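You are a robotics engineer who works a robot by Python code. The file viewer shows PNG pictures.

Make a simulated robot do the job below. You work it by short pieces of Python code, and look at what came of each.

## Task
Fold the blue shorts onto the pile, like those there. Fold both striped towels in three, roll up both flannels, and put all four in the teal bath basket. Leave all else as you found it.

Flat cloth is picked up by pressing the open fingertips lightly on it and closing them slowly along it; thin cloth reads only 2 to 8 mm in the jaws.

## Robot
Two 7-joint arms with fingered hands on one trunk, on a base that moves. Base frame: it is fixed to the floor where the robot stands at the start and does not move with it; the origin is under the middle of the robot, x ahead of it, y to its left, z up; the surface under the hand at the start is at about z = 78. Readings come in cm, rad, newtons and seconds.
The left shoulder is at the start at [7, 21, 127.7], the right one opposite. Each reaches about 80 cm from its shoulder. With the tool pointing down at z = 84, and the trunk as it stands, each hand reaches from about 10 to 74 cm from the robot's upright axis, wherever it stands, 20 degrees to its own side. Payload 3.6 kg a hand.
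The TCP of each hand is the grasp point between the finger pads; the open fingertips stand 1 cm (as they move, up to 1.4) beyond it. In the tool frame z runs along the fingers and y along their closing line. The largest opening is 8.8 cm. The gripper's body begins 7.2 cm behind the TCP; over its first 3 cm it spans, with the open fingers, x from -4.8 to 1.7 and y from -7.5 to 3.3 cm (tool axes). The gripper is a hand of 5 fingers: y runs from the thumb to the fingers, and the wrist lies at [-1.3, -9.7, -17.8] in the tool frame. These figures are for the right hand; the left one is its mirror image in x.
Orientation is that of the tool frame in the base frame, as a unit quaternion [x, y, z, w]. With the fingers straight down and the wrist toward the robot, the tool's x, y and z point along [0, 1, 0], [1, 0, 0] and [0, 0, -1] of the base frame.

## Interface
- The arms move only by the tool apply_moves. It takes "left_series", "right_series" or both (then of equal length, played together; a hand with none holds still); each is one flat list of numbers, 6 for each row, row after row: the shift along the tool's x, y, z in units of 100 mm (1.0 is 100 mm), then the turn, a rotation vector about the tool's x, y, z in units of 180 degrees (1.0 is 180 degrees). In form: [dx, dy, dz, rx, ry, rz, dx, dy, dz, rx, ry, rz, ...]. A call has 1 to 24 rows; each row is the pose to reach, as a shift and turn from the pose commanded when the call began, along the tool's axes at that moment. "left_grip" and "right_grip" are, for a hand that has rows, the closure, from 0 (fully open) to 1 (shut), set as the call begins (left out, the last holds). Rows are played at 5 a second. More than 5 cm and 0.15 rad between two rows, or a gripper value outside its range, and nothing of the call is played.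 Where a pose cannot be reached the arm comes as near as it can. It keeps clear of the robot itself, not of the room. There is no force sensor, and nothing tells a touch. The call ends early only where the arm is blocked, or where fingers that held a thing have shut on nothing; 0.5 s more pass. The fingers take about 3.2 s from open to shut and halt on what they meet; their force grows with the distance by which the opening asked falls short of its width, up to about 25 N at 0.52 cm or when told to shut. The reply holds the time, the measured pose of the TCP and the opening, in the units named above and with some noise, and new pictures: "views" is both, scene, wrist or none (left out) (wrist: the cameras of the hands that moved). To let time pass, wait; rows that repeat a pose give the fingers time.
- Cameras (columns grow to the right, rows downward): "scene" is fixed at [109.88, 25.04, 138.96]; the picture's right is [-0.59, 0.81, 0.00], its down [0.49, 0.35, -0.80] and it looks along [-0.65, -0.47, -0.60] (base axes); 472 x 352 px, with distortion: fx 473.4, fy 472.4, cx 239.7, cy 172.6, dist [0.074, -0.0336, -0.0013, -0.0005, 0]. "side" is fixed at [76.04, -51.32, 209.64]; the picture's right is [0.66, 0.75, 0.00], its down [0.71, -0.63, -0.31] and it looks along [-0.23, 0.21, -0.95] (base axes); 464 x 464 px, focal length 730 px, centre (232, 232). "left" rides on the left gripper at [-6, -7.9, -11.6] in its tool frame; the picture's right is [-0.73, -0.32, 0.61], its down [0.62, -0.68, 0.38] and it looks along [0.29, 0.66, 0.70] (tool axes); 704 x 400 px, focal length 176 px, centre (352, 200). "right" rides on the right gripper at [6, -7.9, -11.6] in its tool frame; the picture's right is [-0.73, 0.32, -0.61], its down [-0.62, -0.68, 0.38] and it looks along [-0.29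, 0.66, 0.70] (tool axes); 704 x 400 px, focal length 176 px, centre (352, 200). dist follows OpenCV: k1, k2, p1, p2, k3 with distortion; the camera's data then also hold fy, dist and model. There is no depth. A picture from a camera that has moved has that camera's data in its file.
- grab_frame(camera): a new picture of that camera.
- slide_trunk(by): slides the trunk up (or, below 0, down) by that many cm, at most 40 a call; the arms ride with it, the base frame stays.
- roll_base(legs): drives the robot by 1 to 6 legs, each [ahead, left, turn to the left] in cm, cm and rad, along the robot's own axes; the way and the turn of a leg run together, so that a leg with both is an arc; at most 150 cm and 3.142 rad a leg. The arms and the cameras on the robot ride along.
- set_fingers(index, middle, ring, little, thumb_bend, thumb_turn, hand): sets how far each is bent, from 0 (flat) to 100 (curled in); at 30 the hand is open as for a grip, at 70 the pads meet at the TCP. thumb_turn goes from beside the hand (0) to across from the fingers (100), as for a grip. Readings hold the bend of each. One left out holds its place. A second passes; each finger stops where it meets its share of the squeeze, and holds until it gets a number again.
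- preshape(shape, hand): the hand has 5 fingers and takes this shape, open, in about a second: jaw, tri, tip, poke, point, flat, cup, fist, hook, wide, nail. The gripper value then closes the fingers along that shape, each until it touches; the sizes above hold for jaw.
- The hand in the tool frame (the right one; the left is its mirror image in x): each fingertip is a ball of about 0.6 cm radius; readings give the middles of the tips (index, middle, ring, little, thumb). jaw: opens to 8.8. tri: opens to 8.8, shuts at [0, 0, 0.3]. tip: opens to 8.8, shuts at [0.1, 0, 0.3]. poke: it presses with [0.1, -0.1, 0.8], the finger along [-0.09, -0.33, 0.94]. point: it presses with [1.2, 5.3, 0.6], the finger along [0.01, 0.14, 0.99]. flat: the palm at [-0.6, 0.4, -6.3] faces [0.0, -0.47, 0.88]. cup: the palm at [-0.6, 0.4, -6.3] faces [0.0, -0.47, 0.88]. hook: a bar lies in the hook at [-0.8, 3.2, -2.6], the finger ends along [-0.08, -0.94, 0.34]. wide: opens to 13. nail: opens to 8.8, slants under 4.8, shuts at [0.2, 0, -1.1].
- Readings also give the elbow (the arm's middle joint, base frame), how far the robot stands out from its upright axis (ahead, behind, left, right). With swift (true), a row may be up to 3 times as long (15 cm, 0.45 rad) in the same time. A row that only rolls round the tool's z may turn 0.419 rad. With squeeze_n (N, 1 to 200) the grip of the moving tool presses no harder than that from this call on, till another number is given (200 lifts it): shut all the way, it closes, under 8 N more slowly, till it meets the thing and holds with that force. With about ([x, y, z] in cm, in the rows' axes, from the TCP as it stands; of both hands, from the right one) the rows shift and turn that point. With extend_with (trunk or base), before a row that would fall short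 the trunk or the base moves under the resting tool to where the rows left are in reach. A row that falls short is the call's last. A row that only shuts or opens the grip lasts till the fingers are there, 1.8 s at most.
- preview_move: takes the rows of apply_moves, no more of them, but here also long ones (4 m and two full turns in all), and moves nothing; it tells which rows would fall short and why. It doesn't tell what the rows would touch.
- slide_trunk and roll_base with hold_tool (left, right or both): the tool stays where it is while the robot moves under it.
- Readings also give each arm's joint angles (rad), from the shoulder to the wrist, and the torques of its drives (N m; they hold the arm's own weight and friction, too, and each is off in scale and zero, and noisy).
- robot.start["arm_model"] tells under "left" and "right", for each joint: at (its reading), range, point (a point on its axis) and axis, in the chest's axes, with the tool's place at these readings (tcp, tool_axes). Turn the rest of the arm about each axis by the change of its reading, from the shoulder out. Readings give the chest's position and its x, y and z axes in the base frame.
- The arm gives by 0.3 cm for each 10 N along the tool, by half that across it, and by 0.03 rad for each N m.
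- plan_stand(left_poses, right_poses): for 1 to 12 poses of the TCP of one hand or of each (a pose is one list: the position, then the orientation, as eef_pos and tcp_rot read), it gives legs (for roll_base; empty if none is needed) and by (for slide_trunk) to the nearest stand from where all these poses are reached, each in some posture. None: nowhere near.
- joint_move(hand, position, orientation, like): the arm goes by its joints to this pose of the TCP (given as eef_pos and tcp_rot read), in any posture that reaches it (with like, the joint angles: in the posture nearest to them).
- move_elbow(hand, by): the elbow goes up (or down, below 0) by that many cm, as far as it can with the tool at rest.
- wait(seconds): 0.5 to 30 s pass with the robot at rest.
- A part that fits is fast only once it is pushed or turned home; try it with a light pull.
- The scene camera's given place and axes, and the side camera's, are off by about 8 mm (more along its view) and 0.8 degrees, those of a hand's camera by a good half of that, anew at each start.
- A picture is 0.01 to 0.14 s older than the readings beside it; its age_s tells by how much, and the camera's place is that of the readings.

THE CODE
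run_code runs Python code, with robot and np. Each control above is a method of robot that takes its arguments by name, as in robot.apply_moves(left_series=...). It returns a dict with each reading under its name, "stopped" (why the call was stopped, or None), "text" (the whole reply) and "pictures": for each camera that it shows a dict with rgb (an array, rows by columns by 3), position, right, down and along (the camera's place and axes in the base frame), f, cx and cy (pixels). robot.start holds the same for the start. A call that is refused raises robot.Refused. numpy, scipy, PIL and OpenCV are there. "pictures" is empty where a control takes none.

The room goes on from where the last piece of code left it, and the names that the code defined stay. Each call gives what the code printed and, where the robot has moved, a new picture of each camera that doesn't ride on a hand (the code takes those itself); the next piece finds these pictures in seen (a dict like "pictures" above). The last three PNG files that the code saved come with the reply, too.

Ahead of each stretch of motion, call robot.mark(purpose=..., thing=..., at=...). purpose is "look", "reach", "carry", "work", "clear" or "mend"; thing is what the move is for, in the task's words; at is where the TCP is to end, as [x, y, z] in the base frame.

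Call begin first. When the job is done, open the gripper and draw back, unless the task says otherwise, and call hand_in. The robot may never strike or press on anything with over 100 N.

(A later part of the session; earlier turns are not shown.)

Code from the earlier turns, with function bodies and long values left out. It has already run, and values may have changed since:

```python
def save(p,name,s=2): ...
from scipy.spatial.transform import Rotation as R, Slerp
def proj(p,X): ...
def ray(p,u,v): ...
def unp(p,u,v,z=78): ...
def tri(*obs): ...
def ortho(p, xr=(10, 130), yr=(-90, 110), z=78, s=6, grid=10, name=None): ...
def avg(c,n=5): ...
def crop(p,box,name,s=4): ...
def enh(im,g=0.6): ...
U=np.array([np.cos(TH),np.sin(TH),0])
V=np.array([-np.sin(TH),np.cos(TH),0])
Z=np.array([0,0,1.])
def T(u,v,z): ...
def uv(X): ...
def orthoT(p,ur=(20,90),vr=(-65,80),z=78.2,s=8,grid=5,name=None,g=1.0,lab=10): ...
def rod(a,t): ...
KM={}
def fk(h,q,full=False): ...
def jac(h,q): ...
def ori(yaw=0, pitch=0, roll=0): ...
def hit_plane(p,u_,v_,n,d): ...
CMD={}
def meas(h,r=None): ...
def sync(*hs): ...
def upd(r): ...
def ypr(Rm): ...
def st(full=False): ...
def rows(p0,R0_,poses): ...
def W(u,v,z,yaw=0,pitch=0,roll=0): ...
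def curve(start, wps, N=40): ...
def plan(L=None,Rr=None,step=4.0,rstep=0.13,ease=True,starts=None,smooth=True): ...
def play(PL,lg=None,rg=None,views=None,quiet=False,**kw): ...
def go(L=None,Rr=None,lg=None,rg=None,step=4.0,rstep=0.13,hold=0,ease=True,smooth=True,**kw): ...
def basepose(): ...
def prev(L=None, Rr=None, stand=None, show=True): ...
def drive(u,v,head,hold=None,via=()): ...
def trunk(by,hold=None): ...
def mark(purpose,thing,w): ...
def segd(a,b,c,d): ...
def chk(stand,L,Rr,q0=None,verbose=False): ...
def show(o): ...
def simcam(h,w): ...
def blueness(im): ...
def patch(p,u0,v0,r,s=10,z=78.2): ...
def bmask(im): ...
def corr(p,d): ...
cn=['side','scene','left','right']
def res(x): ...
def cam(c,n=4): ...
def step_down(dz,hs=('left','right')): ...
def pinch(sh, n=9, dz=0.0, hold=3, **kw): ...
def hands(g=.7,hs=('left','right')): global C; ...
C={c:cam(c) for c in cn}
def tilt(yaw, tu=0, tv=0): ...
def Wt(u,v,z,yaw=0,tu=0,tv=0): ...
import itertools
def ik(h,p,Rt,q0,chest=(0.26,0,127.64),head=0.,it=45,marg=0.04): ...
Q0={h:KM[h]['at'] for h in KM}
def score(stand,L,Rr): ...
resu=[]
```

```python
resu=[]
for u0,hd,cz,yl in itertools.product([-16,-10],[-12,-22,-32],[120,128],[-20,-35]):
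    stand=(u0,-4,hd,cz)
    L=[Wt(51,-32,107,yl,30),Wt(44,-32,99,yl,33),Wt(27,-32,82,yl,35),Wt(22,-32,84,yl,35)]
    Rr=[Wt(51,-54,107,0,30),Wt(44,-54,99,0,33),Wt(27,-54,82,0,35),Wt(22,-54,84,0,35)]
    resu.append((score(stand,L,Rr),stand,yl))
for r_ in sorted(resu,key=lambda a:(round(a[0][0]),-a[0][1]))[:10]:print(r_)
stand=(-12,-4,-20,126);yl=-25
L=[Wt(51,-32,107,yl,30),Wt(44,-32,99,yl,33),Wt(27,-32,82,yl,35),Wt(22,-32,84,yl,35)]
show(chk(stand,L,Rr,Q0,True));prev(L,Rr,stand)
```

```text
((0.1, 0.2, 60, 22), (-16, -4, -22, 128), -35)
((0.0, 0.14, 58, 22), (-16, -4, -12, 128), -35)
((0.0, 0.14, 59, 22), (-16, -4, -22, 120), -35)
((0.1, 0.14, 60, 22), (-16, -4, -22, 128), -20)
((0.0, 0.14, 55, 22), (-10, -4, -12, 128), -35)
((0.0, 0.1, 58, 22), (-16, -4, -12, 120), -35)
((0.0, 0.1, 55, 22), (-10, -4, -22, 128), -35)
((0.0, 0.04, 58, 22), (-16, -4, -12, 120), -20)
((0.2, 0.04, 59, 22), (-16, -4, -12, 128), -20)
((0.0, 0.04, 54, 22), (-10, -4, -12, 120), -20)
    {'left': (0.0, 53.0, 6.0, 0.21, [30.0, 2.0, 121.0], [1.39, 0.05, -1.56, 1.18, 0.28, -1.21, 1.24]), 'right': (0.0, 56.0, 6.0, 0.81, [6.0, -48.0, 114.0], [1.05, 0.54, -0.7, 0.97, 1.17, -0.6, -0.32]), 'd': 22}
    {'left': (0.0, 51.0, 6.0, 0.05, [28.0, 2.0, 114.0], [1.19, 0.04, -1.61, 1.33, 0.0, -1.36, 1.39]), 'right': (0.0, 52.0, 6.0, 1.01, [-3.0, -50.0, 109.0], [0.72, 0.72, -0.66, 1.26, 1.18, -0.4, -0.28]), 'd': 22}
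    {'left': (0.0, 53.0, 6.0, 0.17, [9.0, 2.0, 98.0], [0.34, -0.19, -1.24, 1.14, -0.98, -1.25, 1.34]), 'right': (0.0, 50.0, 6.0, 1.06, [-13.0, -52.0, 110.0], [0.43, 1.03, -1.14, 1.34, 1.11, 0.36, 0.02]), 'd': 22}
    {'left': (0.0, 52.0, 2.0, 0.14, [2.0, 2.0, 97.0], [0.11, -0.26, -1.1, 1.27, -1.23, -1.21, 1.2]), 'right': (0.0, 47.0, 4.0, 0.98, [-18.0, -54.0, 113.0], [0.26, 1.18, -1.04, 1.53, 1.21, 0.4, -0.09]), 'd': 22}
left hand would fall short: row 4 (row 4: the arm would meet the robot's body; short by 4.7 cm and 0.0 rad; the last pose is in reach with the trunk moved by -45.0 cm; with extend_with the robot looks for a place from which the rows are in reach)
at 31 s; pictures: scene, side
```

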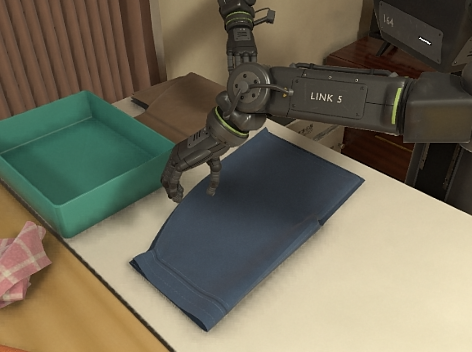

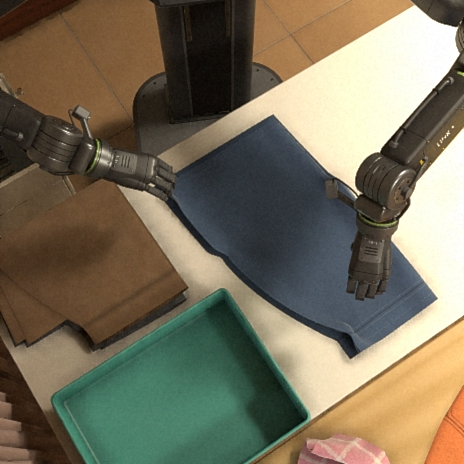

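```python
L=[W(54,2.5,86,-15),W(51.2,3.5,80.6,-10)];Rr=[W(48,-17.5,85,14,3),W(51.2,-16.6,80.6,8)]
t=prev(L,Rr)
mark('reach','blue shorts',W(51.2,-16.6,79.2))
go(L,Rr,lg=0.17,rg=0.17,quiet=True)
step_down(1.55)
B1={c:cam(c) for c in('side','scene')}
hands();orthoT(B1['side'],(20,85),(-35,35),s=14,name='c.png',z=78.6);
```

```text
every row is in reach
left cmd z 79.05 err [-0.06 -0.01  0.17] gap 7.29 tips z [0.26, 0.27, 0.11, -1.32, 0.26] tau [7.17, 0.35, 2.61, 0.89, 0.44, 0.03, 0.03]
right cmd z 79.05 err [-0.14  0.04  0.17] gap 7.27 tips z [0.24, 0.32, -0.02, -1.41, 0.31] tau [9.53, 1.05, 3.5, 2.25, 0.07, -0.16, -0.1]
at 35 s; pictures: scene, side, a.png, b.png, c.png
```

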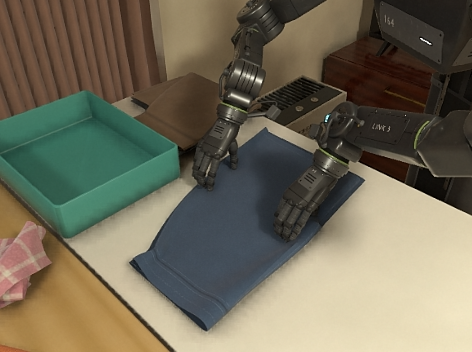

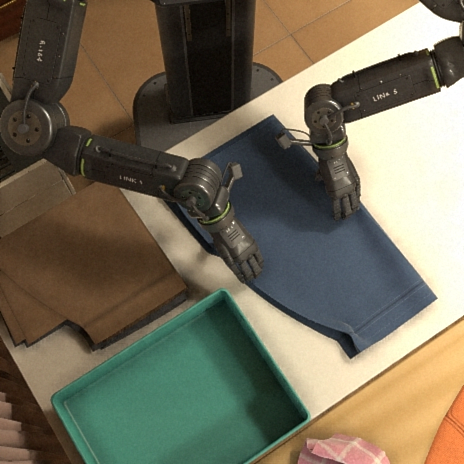

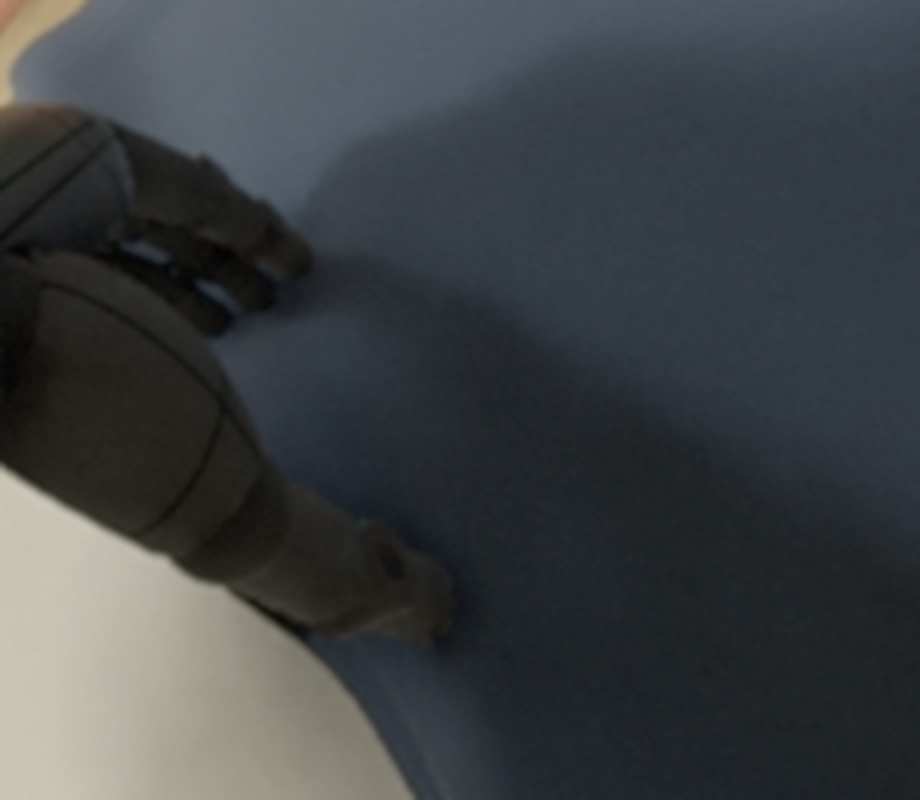

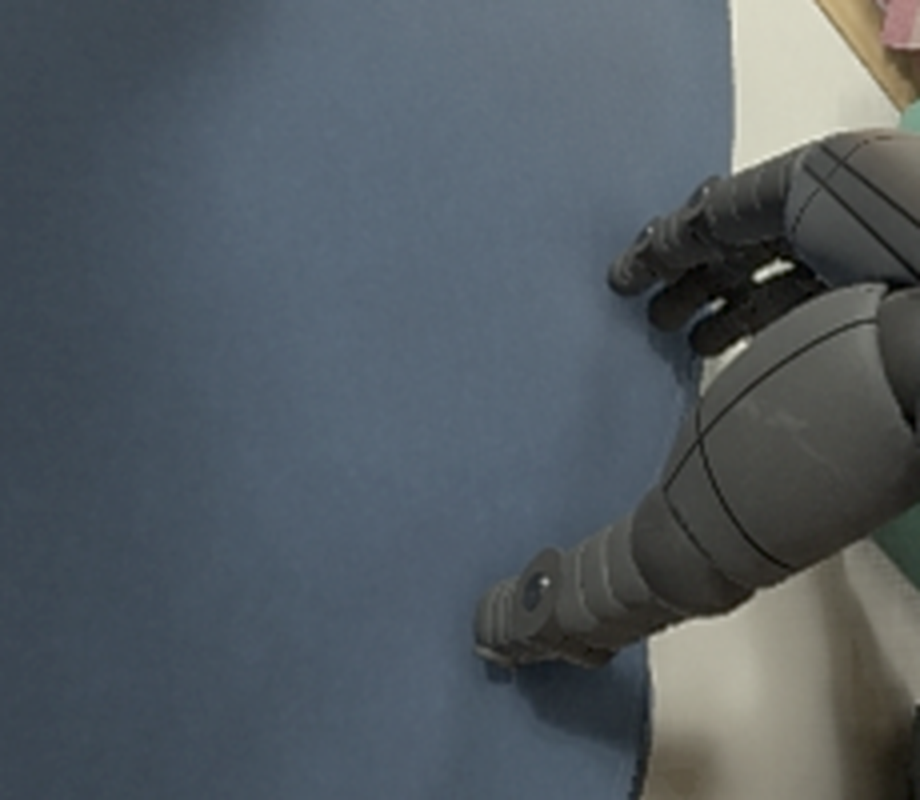

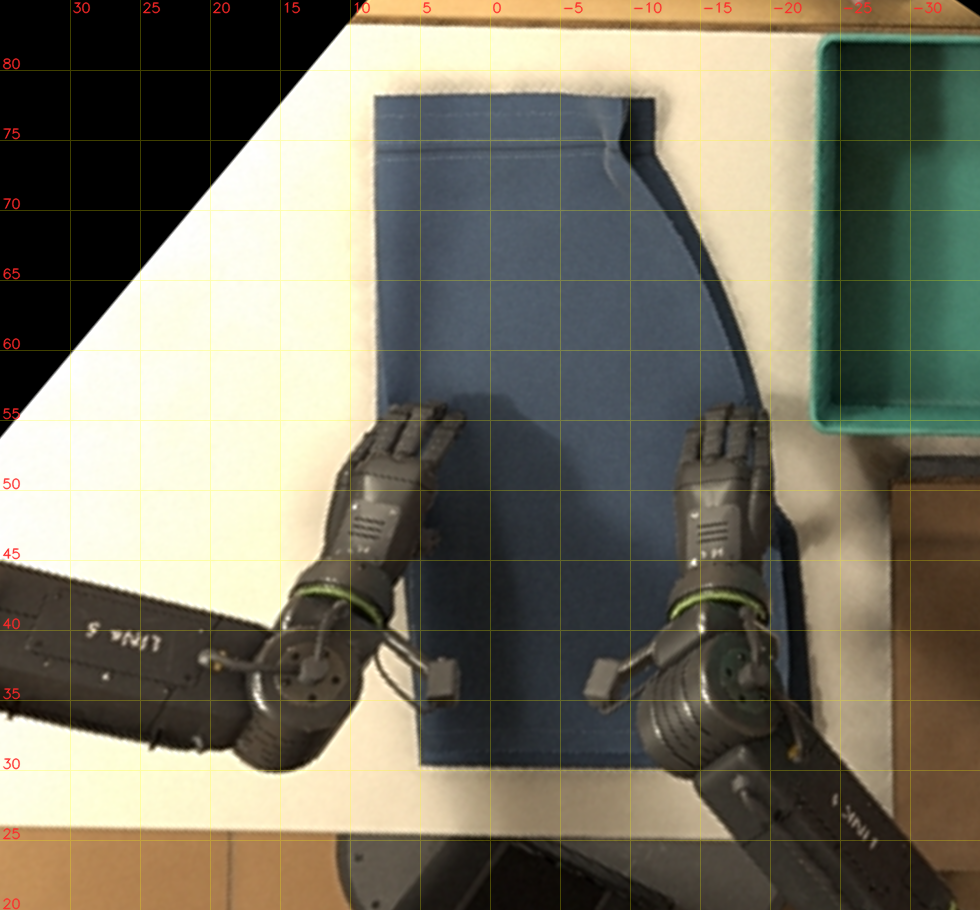

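```python
PL={h:[(CMD[h][0]-0.15*Z,CMD[h][1])]*5 for h in('left','right')}
play(PL,lg=0.5,rg=0.5)
C2={c:cam(c) for c in('side','scene')}
hands();orthoT(C2['side'],(20,85),(-35,35),s=14,name='c.png',z=78.6);
```

```text
left uvz [51.29  3.41 79.19] ypr [-10.    0.4  -0.2] err [ 0.09 -0.09  0.29] gap 2.18 elbow [ 50.  32. 109.] q [ 1.35  0.83 -2.04  2.2   0.39 -1.39  1.99]
right uvz [ 51.21 -16.5   79.17] ypr [ 8.2  0.5 -0. ] err [0.01 0.1  0.27] gap 2.31 elbow [ 18. -36.  98.] q [ 0.89  0.5  -1.31  1.73  0.59 -1.03  0.67]
t 36.4 base uv [5.7 6.7] head -25.7 chest z 115.73 stopped None
at 38 s; pictures: scene, side, a.png, b.png, c.png
```

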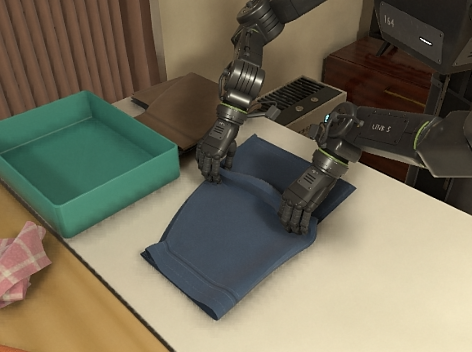

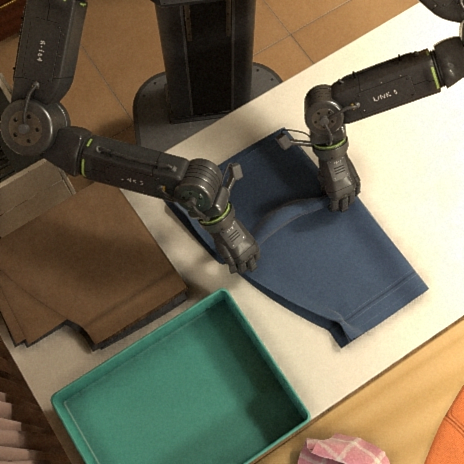

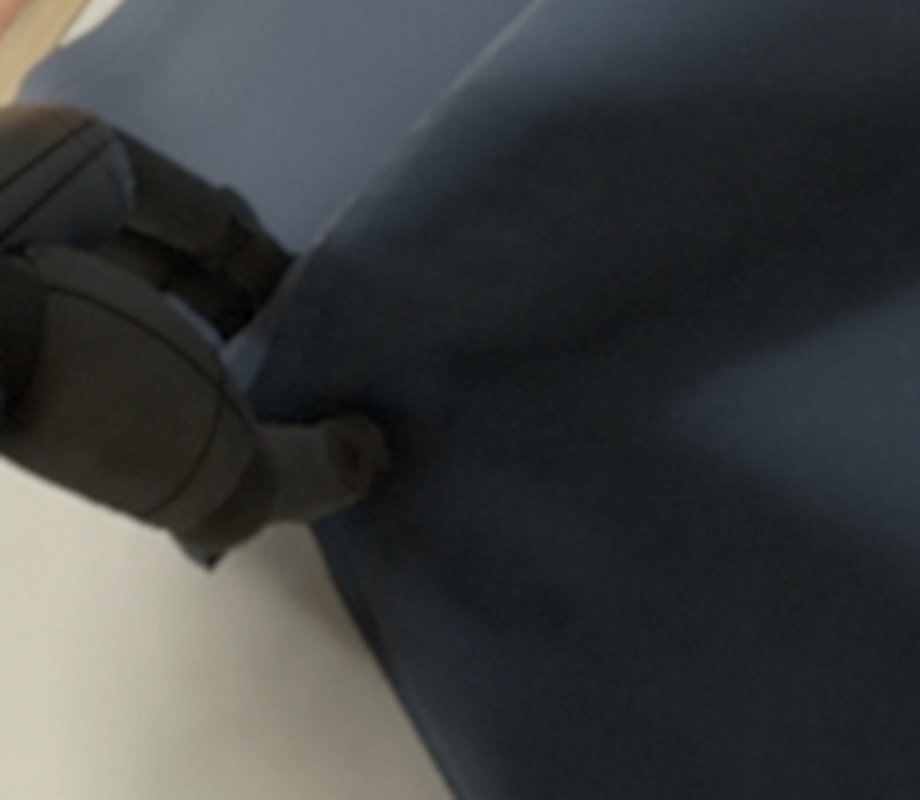

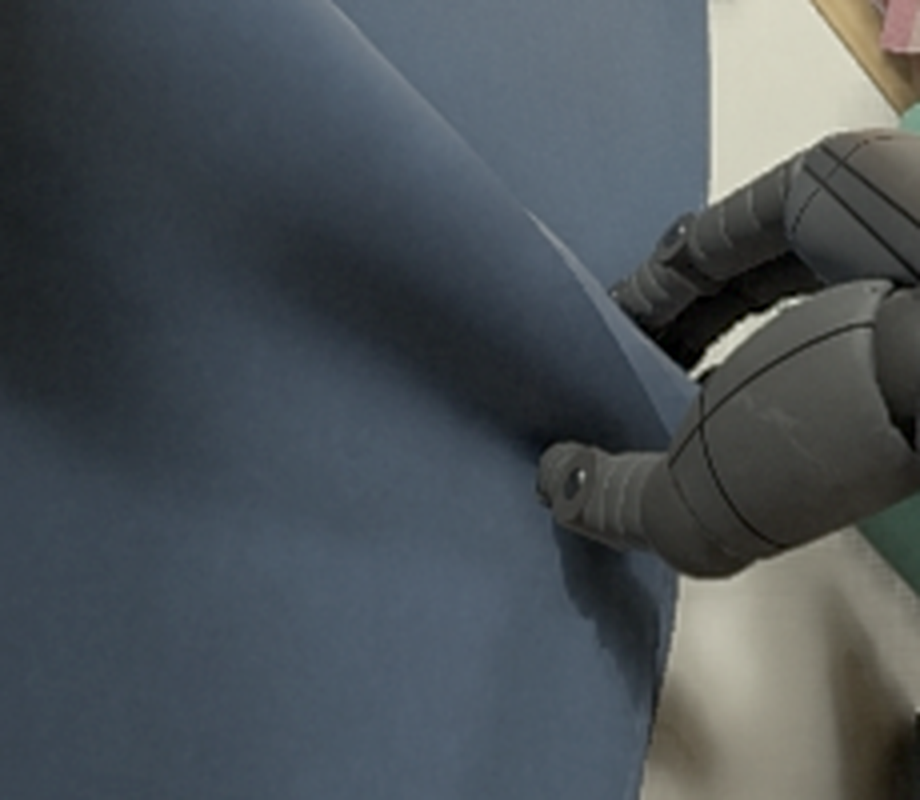

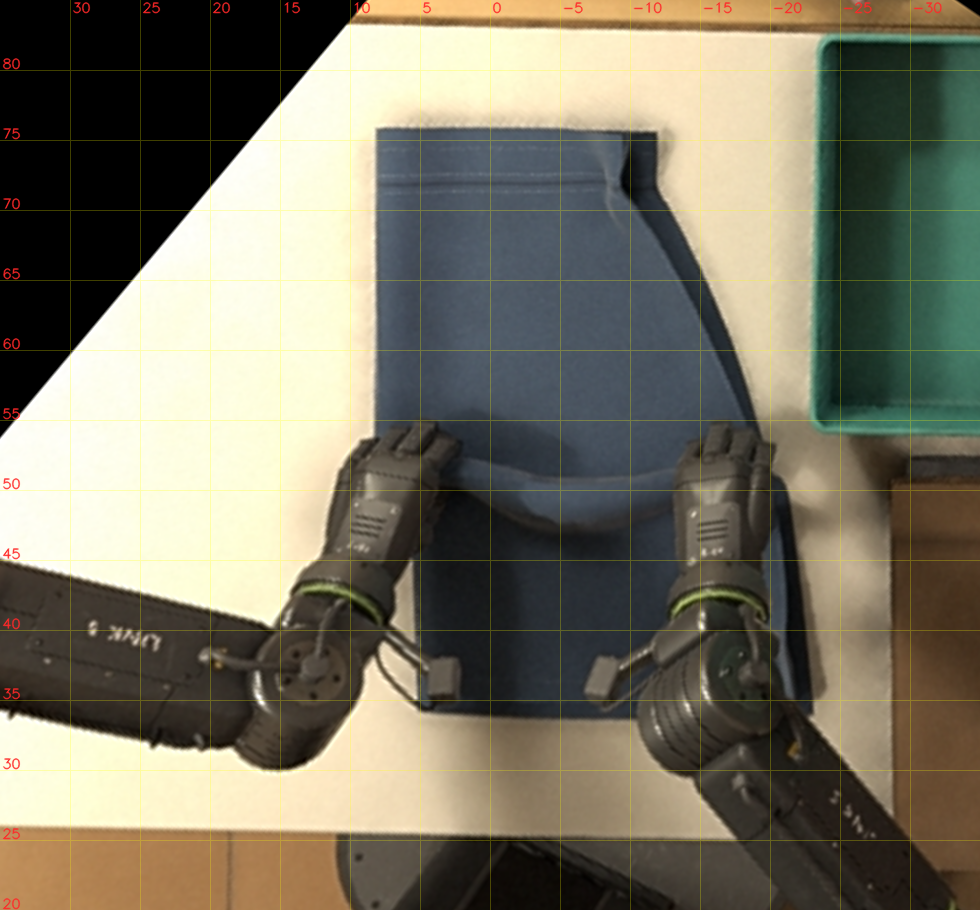

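```python
PL={h:[(CMD[h][0],CMD[h][1])]*6 for h in('left','right')}
play(PL,lg=1,rg=1)
mark('work','blue shorts',W(50,-17,108))
L=[Wt(51.3,3.6,88,-10),Wt(51.3,3.6,96,-12,5)];Rr=[Wt(51.2,-16.8,88,8),Wt(51.2,-16.8,96,4,5)]
print(prev(L,Rr,show=False))
go([L[0]],[Rr[0]],step=2.5)
hands();
```

```text
left uvz [51.23  3.42 79.27] ypr [-10.2   0.4  -0.2] err [ 0.03 -0.08  0.37] gap 1.07 elbow [ 50.  32. 110.] q [ 1.35  0.83 -2.04  2.2   0.39 -1.39  1.98]
right uvz [ 51.17 -16.48  79.3 ] ypr [ 8.2  0.5 -0. ] err [-0.03  0.12  0.4 ] gap 0.53 elbow [ 18. -36.  98.] q [ 0.89  0.5  -1.3   1.73  0.59 -1.03  0.67]
t 39.6 base uv [5.7 6.7] head -25.7 chest z 115.74 stopped None
every row is in reach
left uvz [51.26  3.61 87.88] ypr [-10.   -0.1  -0.1] err [-0.04  0.01 -0.12] gap 0.78 elbow [ 50.  32. 117.] q [ 1.71  0.85 -2.13  2.37  0.67 -1.41  1.99]
right uvz [ 51.11 -16.73  87.96] ypr [ 8.2  0.1 -0.1] err [-0.09  0.07 -0.04] gap 0.15 elbow [ 19. -38. 102.] q [ 1.03  0.52 -1.23  1.88  0.74 -1.23  0.68]
t 41.3 base uv [5.7 6.7] head -25.7 chest z 115.61 stopped None
at 42 s; pictures: scene, side, a.png, b.png
```

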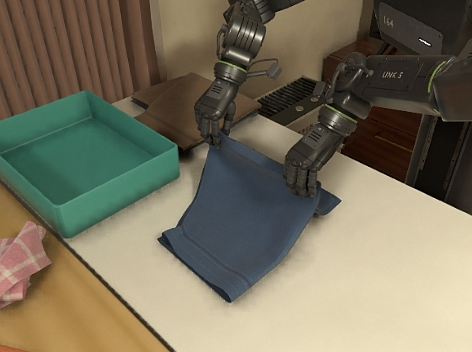

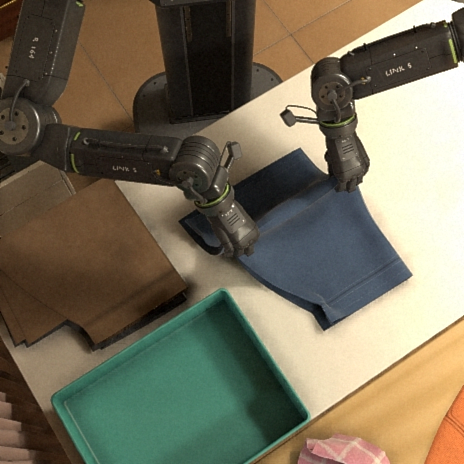

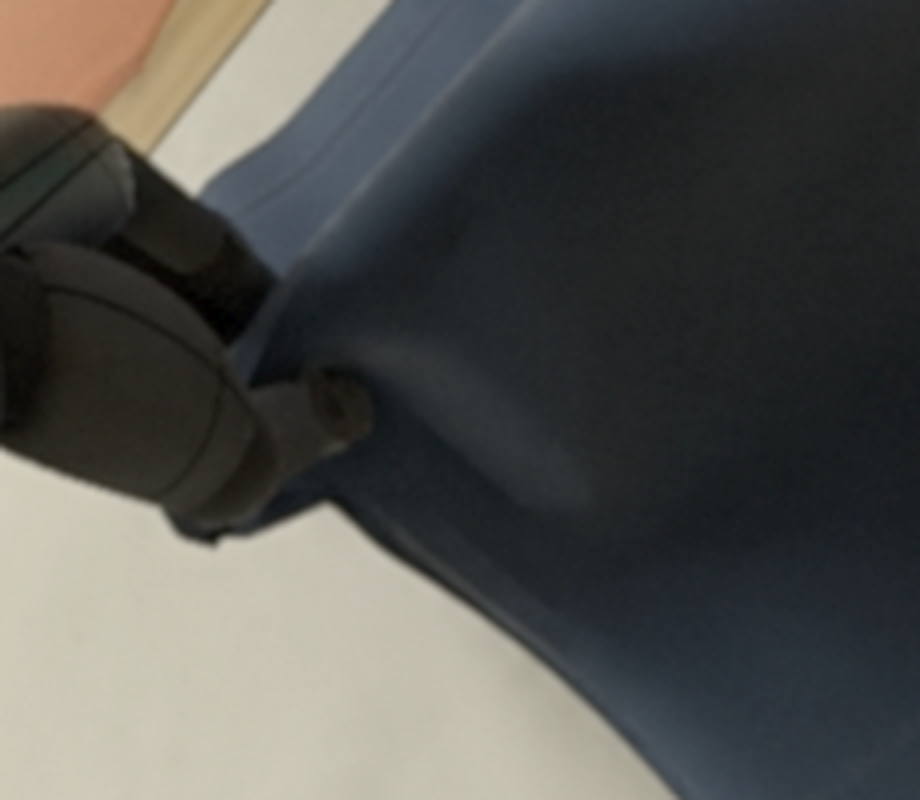

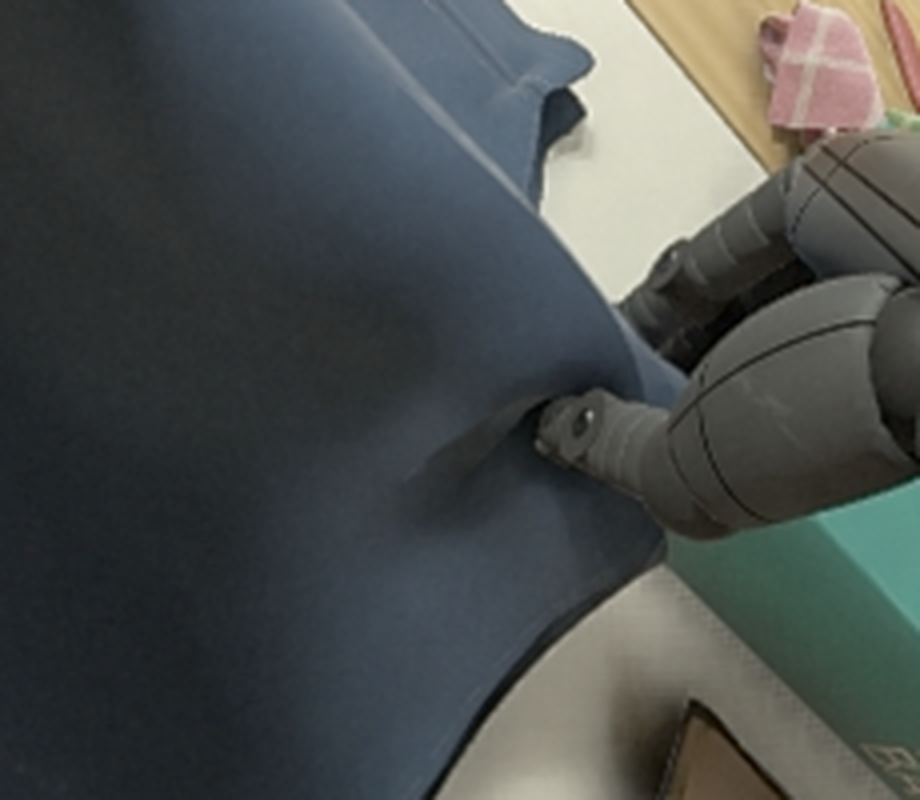

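```python
st()
trunk(10.5)
L=[Wt(52,1,109,-20,15)];Rr=[Wt(52,-19.6,109,2,15)]
t=prev(L,Rr)
if 'every row' in t:
    go(L,Rr,step=3)
C={c:cam(c) for c in cn}
q=dict(C['scene']);q['rgb']=enh(q['rgb'],.7);save(q,'a.png',2.5);save(C['right'],'b.png',1.6);save(C['side'],'c.png',2)
```

```text
left uvz [51.26  3.61 87.88] ypr [-10.   -0.1  -0.1] err [-0.04  0.01 -0.12] gap 0.78 elbow [ 50.  32. 117.] q [ 1.71  0.85 -2.13  2.37  0.67 -1.41  1.99]
right uvz [ 51.11 -16.73  87.96] ypr [ 8.2  0.1 -0.1] err [-0.09  0.07 -0.04] gap 0.15 elbow [ 19. -38. 102.] q [ 1.03  0.52 -1.23  1.88  0.74 -1.23  0.68]
t 41.3 base uv [5.7 6.7] head -25.7 chest z 115.61 stopped None
left uvz [51.3   3.57 98.31] ypr [-10.  -0.   0.] err [0. 0. 0.] gap 0.53 elbow [ 50.  32. 128.] q [ 1.7   0.85 -2.13  2.37  0.66 -1.41  1.99]
right uvz [ 51.11 -16.7   98.37] ypr [ 8.1  0.1 -0.1] err [0. 0. 0.] gap 0.0 elbow [ 19. -38. 113.] q [ 1.02  0.52 -1.24  1.88  0.74 -1.22  0.68]
t 44.7 base uv [5.7 6.7] head -25.7 chest z 126.22 stopped None
every row is in reach
left uvz [ 51.97   0.97 109.1 ] ypr [-20.6  14.2   5.1] err [-0.03 -0.03  0.1 ] gap 0.52 elbow [ 48.  29. 140.] q [ 2.21  0.66 -2.32  2.5   0.75 -1.38  2.05]
right uvz [ 51.97 -19.67 109.16] ypr [ 2.2 14.9 -0.2] err [-0.03 -0.07  0.16] gap 0.0 elbow [ 17. -40. 115.] q [ 1.1   0.64 -1.1   2.07  0.66 -1.25  0.81]
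t 46.5 base uv [5.7 6.7] head -25.7 chest z 126.21 stopped None
at 48 s; pictures: scene, side, a.png, b.png, c.png
```

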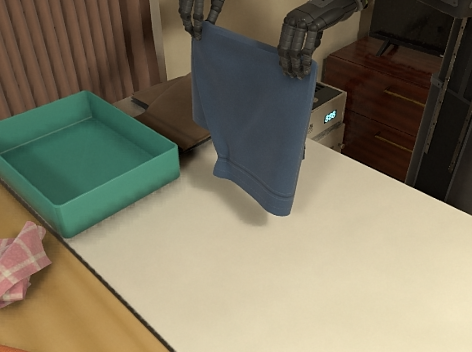

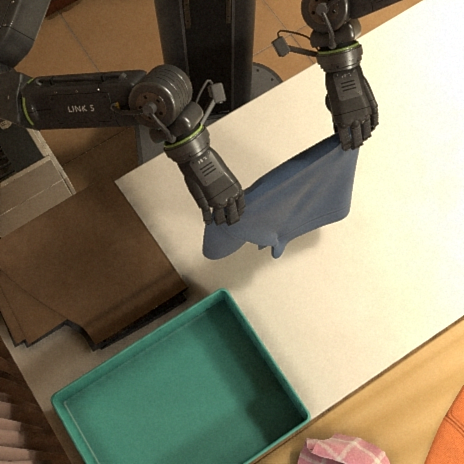

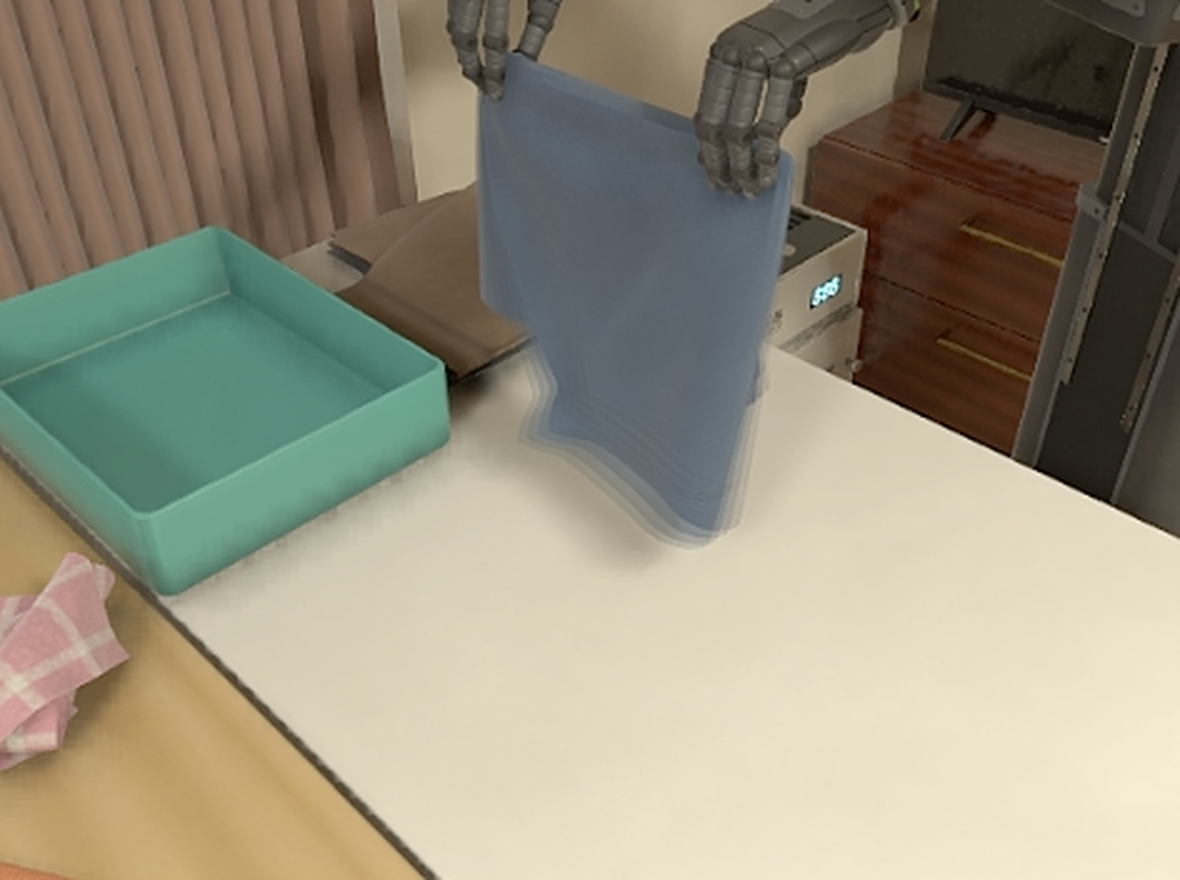

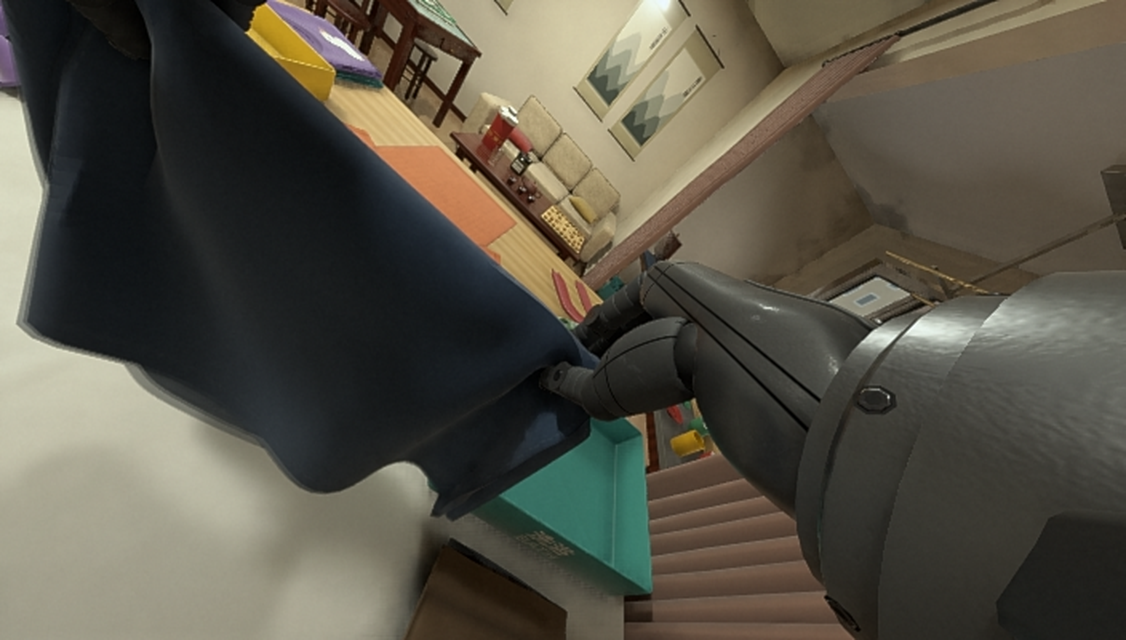

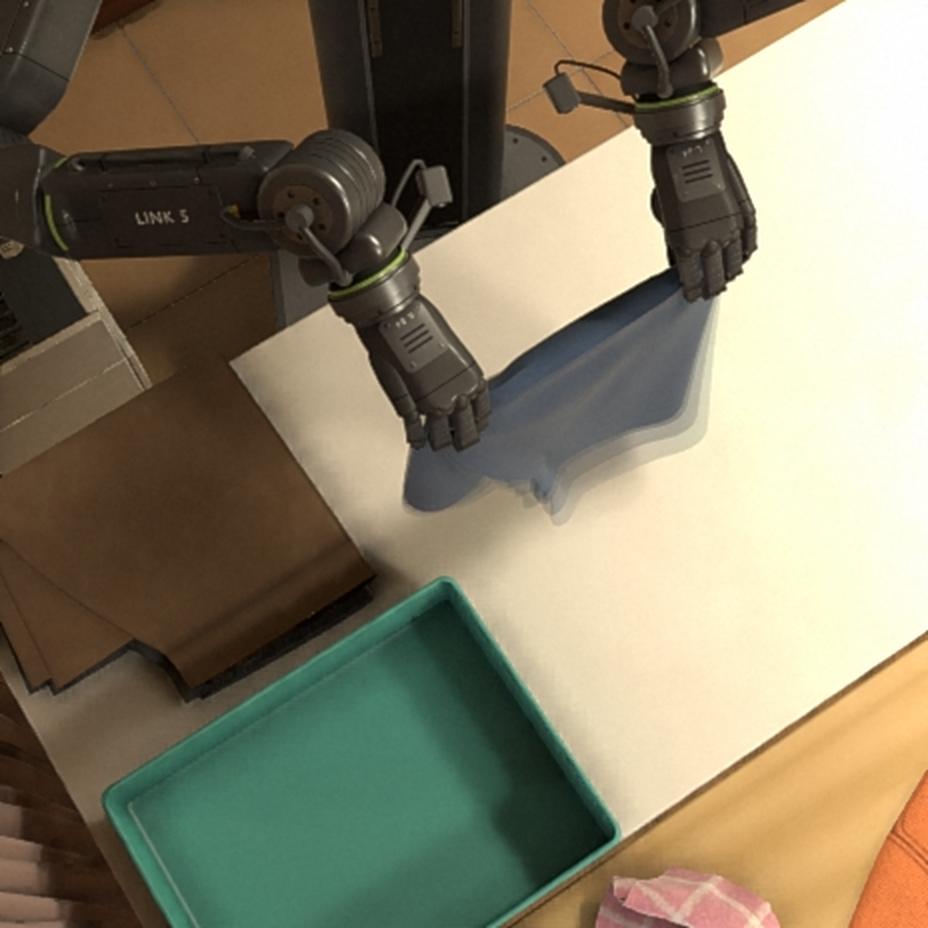

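```python
mark('carry','blue shorts',W(27,-53.5,82))
drive(-14,-4,-22)
L=[Wt(44,-22,109,-24,25),Wt(50,-33,108,-25,30)];Rr=[Wt(44,-42.4,109,0,25),Wt(50,-53.4,108,0,30)]
L2=L+[Wt(44,-33,99,-27,33),Wt(35,-33,90,-29,35),Wt(26.5,-33,82,-30,35),Wt(22,-33,84,-32,35)];R2=Rr+[Wt(44,-53.4,99,0,33),Wt(35,-53.4,90,0,35),Wt(26.5,-53.4,82,0,35),Wt(22,-53.4,84,0,35)]
t=prev(L2,R2)
```

```text
left uvz [ 32.16  -7.13 109.19] ypr [-17.2  14.3   5.2] err [0. 0. 0.] gap 0.51 elbow [ 26.  20. 140.] q [ 2.21  0.66 -2.32  2.5   0.75 -1.38  2.05]
right uvz [ 33.47 -27.74 109.22] ypr [ 5.7 15.  -0.2] err [0. 0. 0.] gap 0.0 elbow [  0. -50. 115.] q [ 1.1   0.64 -1.1   2.07  0.66 -1.25  0.81]
t 50.1 base uv [-14.5  -4.2] head -22.3 chest z 126.21 stopped None
left hand would fall short: row 5, 6 (row 5: the arm would meet the robot's body; short by 3.3 cm and 0.0 rad; another posture of the arm reaches the last pose; with extend_with the robot looks for a place from which the rows are in reach)
at 50 s; pictures: scene, side
```

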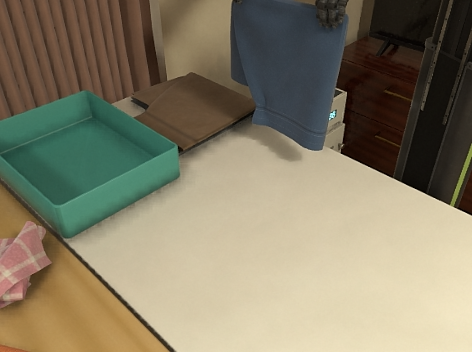

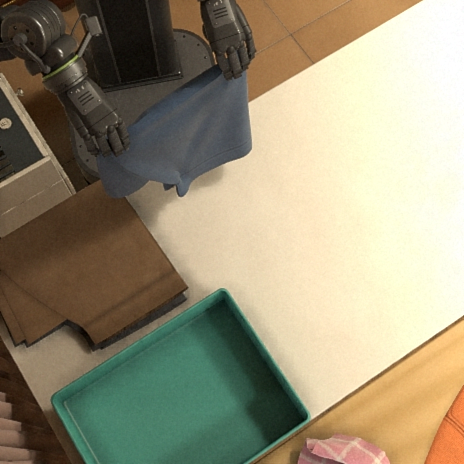

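```python
cur=(-14.5,-4.2,-22.3,126.2)
for yl,pt,cz in itertools.product([-30,-40,-50],[35,25],[126.2,118]):
    L2=L+[Wt(44,-33,99,(yl-25)/2,30),Wt(35,-33,90,yl,pt),Wt(26.5,-33,82,yl,pt),Wt(23,-33,83,yl,pt)]
    t=prev(L2,R2,cur[:3]+(cz,),show=False);print(yl,pt,cz,t[:150])
```

```text
-30 35 126.2 left hand would fall short: row 5, 6 (row 5: the arm would meet the robot's body; short by 3.1 cm and 0.0 rad; another posture of the arm reaches the 
-30 35 118 left hand would fall short: row 5, 6 (row 5: joint 2, 6 at its end (1 is at the shoulder); short by 4.0 cm and 0.0 rad; the last pose is in reach with
-30 25 126.2 every row is in reach
-30 25 118 every row is in reach
-40 35 126.2 every row is in reach
-40 35 118 left hand would fall short: row 6 (row 6: joint 2, 6 at its end (1 is at the shoulder); short by 3.4 cm and 0.0 rad; another posture of the arm reache
-40 25 126.2 every row is in reach
-40 25 118 every row is in reach
-50 35 126.2 every row is in reach
-50 35 118 every row is in reach
-50 25 126.2 every row is in reach
-50 25 118 every row is in reach
at 53 s; pictures: scene, side
```

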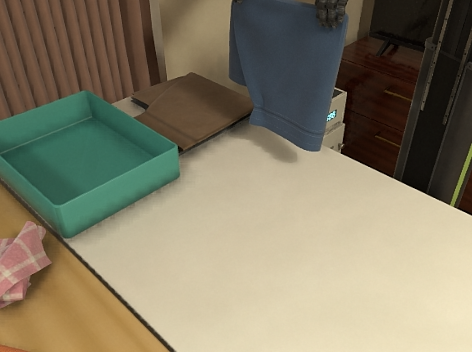

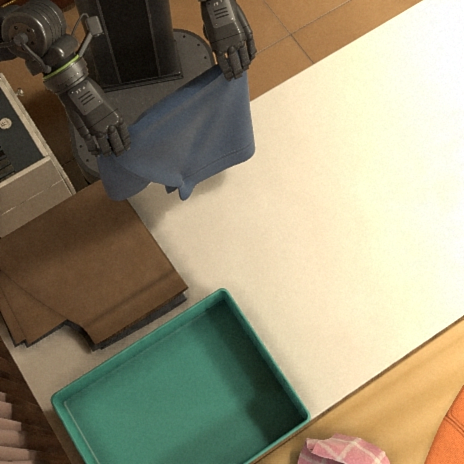

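```python
L=[Wt(43,-23,109,-22,22),Wt(50,-33.4,108,-24,25)];Rr=[Wt(43.3,-43.4,109,2,22),Wt(50,-53.7,108,0,28)]
go(L,Rr,step=3)
C={c:cam(c,1) for c in cn}
q=dict(C['scene']);q['rgb']=enh(q['rgb'],.7);crop(q,(60,0,300,180),'a.png',5);save(C['left'],'b.png',1.6);crop(C['side'],(0,160,240,400),'c.png',4)
```

```text
left uvz [ 50.12 -33.3  107.87] ypr [-26.   22.6  10.5] err [ 0.12  0.1  -0.13] gap 0.51 elbow [ 28.  -1. 129.] q [ 1.71  0.02 -2.02  1.14  0.74 -1.03  1.48]
right uvz [ 50.12 -53.78 107.87] ypr [ 0.  27.9 -0.1] err [ 0.12 -0.08 -0.13] gap 0.0 elbow [  4. -48. 118.] q [ 1.22  0.51 -1.    0.87  1.31 -0.54 -0.25]
t 56.9 base uv [-14.5  -4.2] head -22.3 chest z 126.27 stopped None
at 57 s; pictures: scene, side, a.png, b.png, c.png
```

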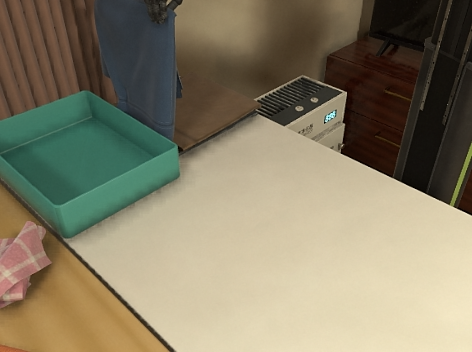

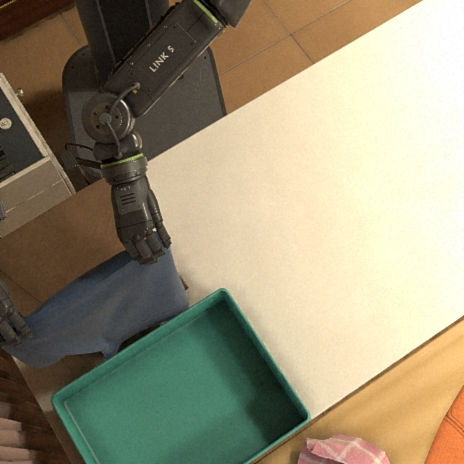

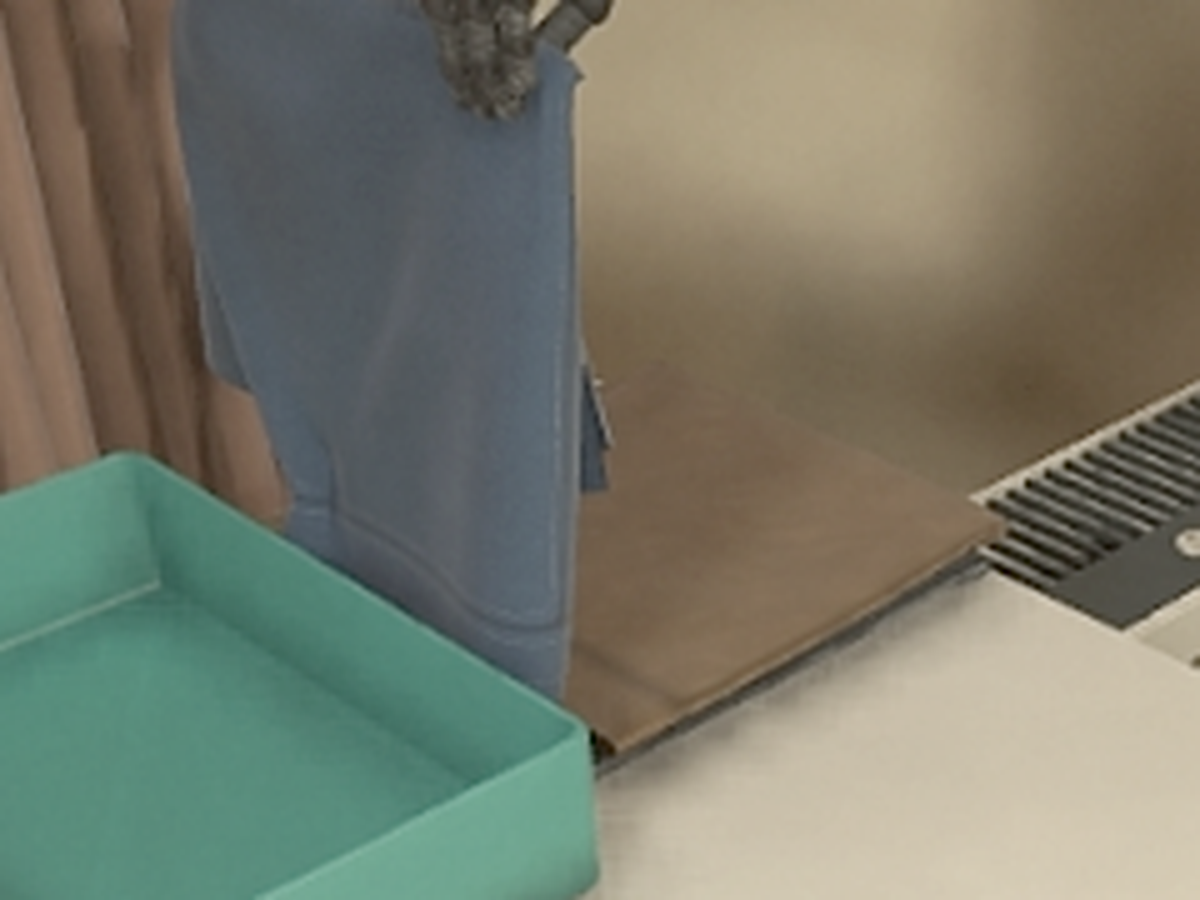

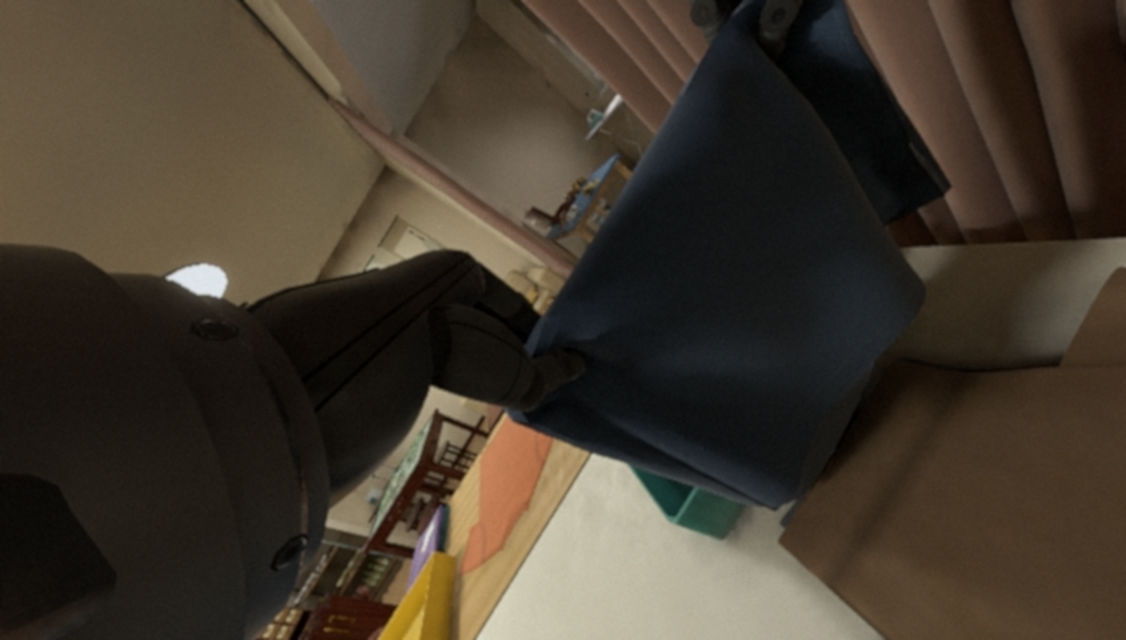

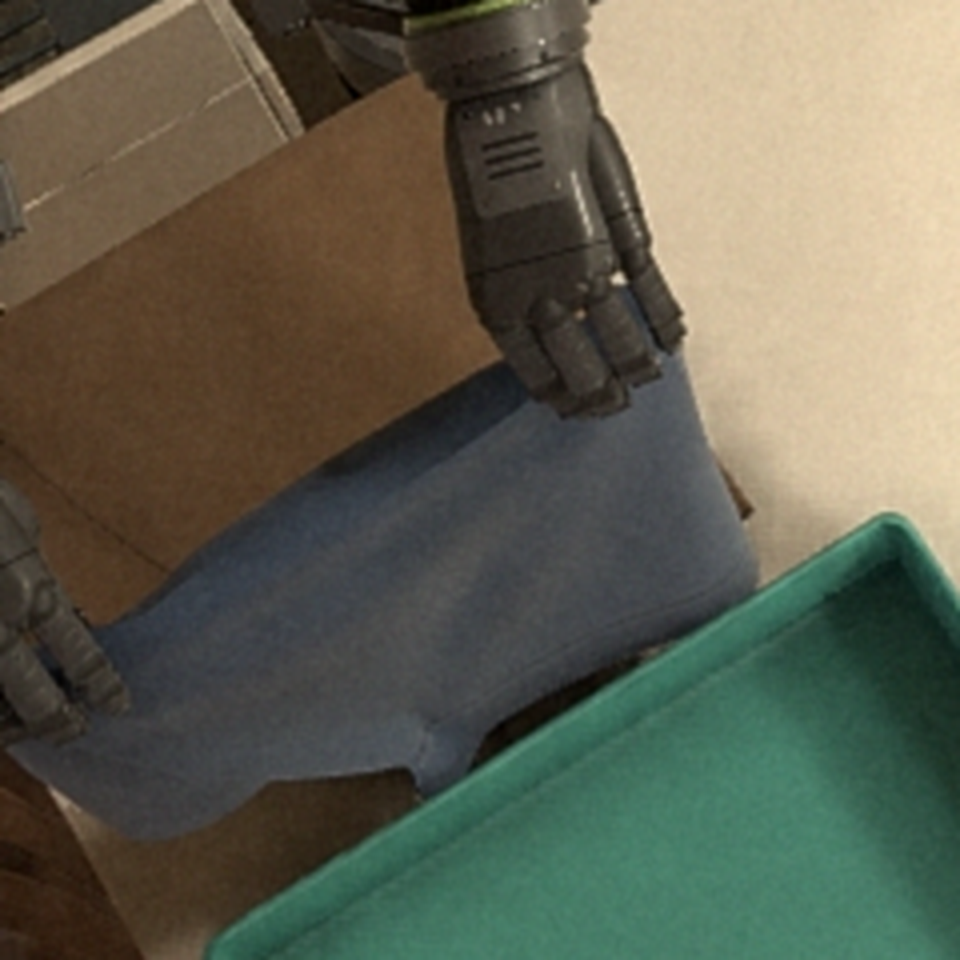

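```python
def both(u,z,yl,pl,pr,vl=-33.2,vr=-53.6): return Wt(u,vl,z,yl,pl),Wt(u,vr,z,0,pr)
pts=[both(48.8,105.5,-24,25,28),both(47.2,101,-25,25,28),both(45.3,97.5,-27,25,30),both(40.5,93.5,-29,26,32)]
L=[a for a,b in pts];Rr=[b for a,b in pts]
go(L,Rr,step=2)
C={c:cam(c,2) for c in cn}
q=dict(C['scene']);q['rgb']=enh(q['rgb'],.7);crop(q,(60,0,300,180),'a.png',5)
q=dict(C['left']);q['rgb']=enh(q['rgb'],.7);save(q,'b.png',1.6);q=dict(C['right']);q['rgb']=enh(q['rgb'],.7);save(q,'c.png',1.6)
```

```text
left uvz [ 40.57 -33.07  93.41] ypr [-31.6  22.3  13.3] err [ 0.07  0.13 -0.09] gap 0.5 elbow [ 27.  -1. 120.] q [ 1.41 -0.   -2.04  1.3   0.36 -1.2   1.7 ]
right uvz [ 40.63 -53.7   93.39] ypr [ 0.2 32.   0.1] err [ 0.13 -0.1  -0.11] gap 0.0 elbow [ -6. -51. 110.] q [ 0.8   0.73 -0.98  1.19  1.31 -0.19 -0.27]
t 59.9 base uv [-14.5  -4.2] head -22.3 chest z 126.17 stopped None
at 60 s; pictures: scene, side, a.png, b.png, c.png
```

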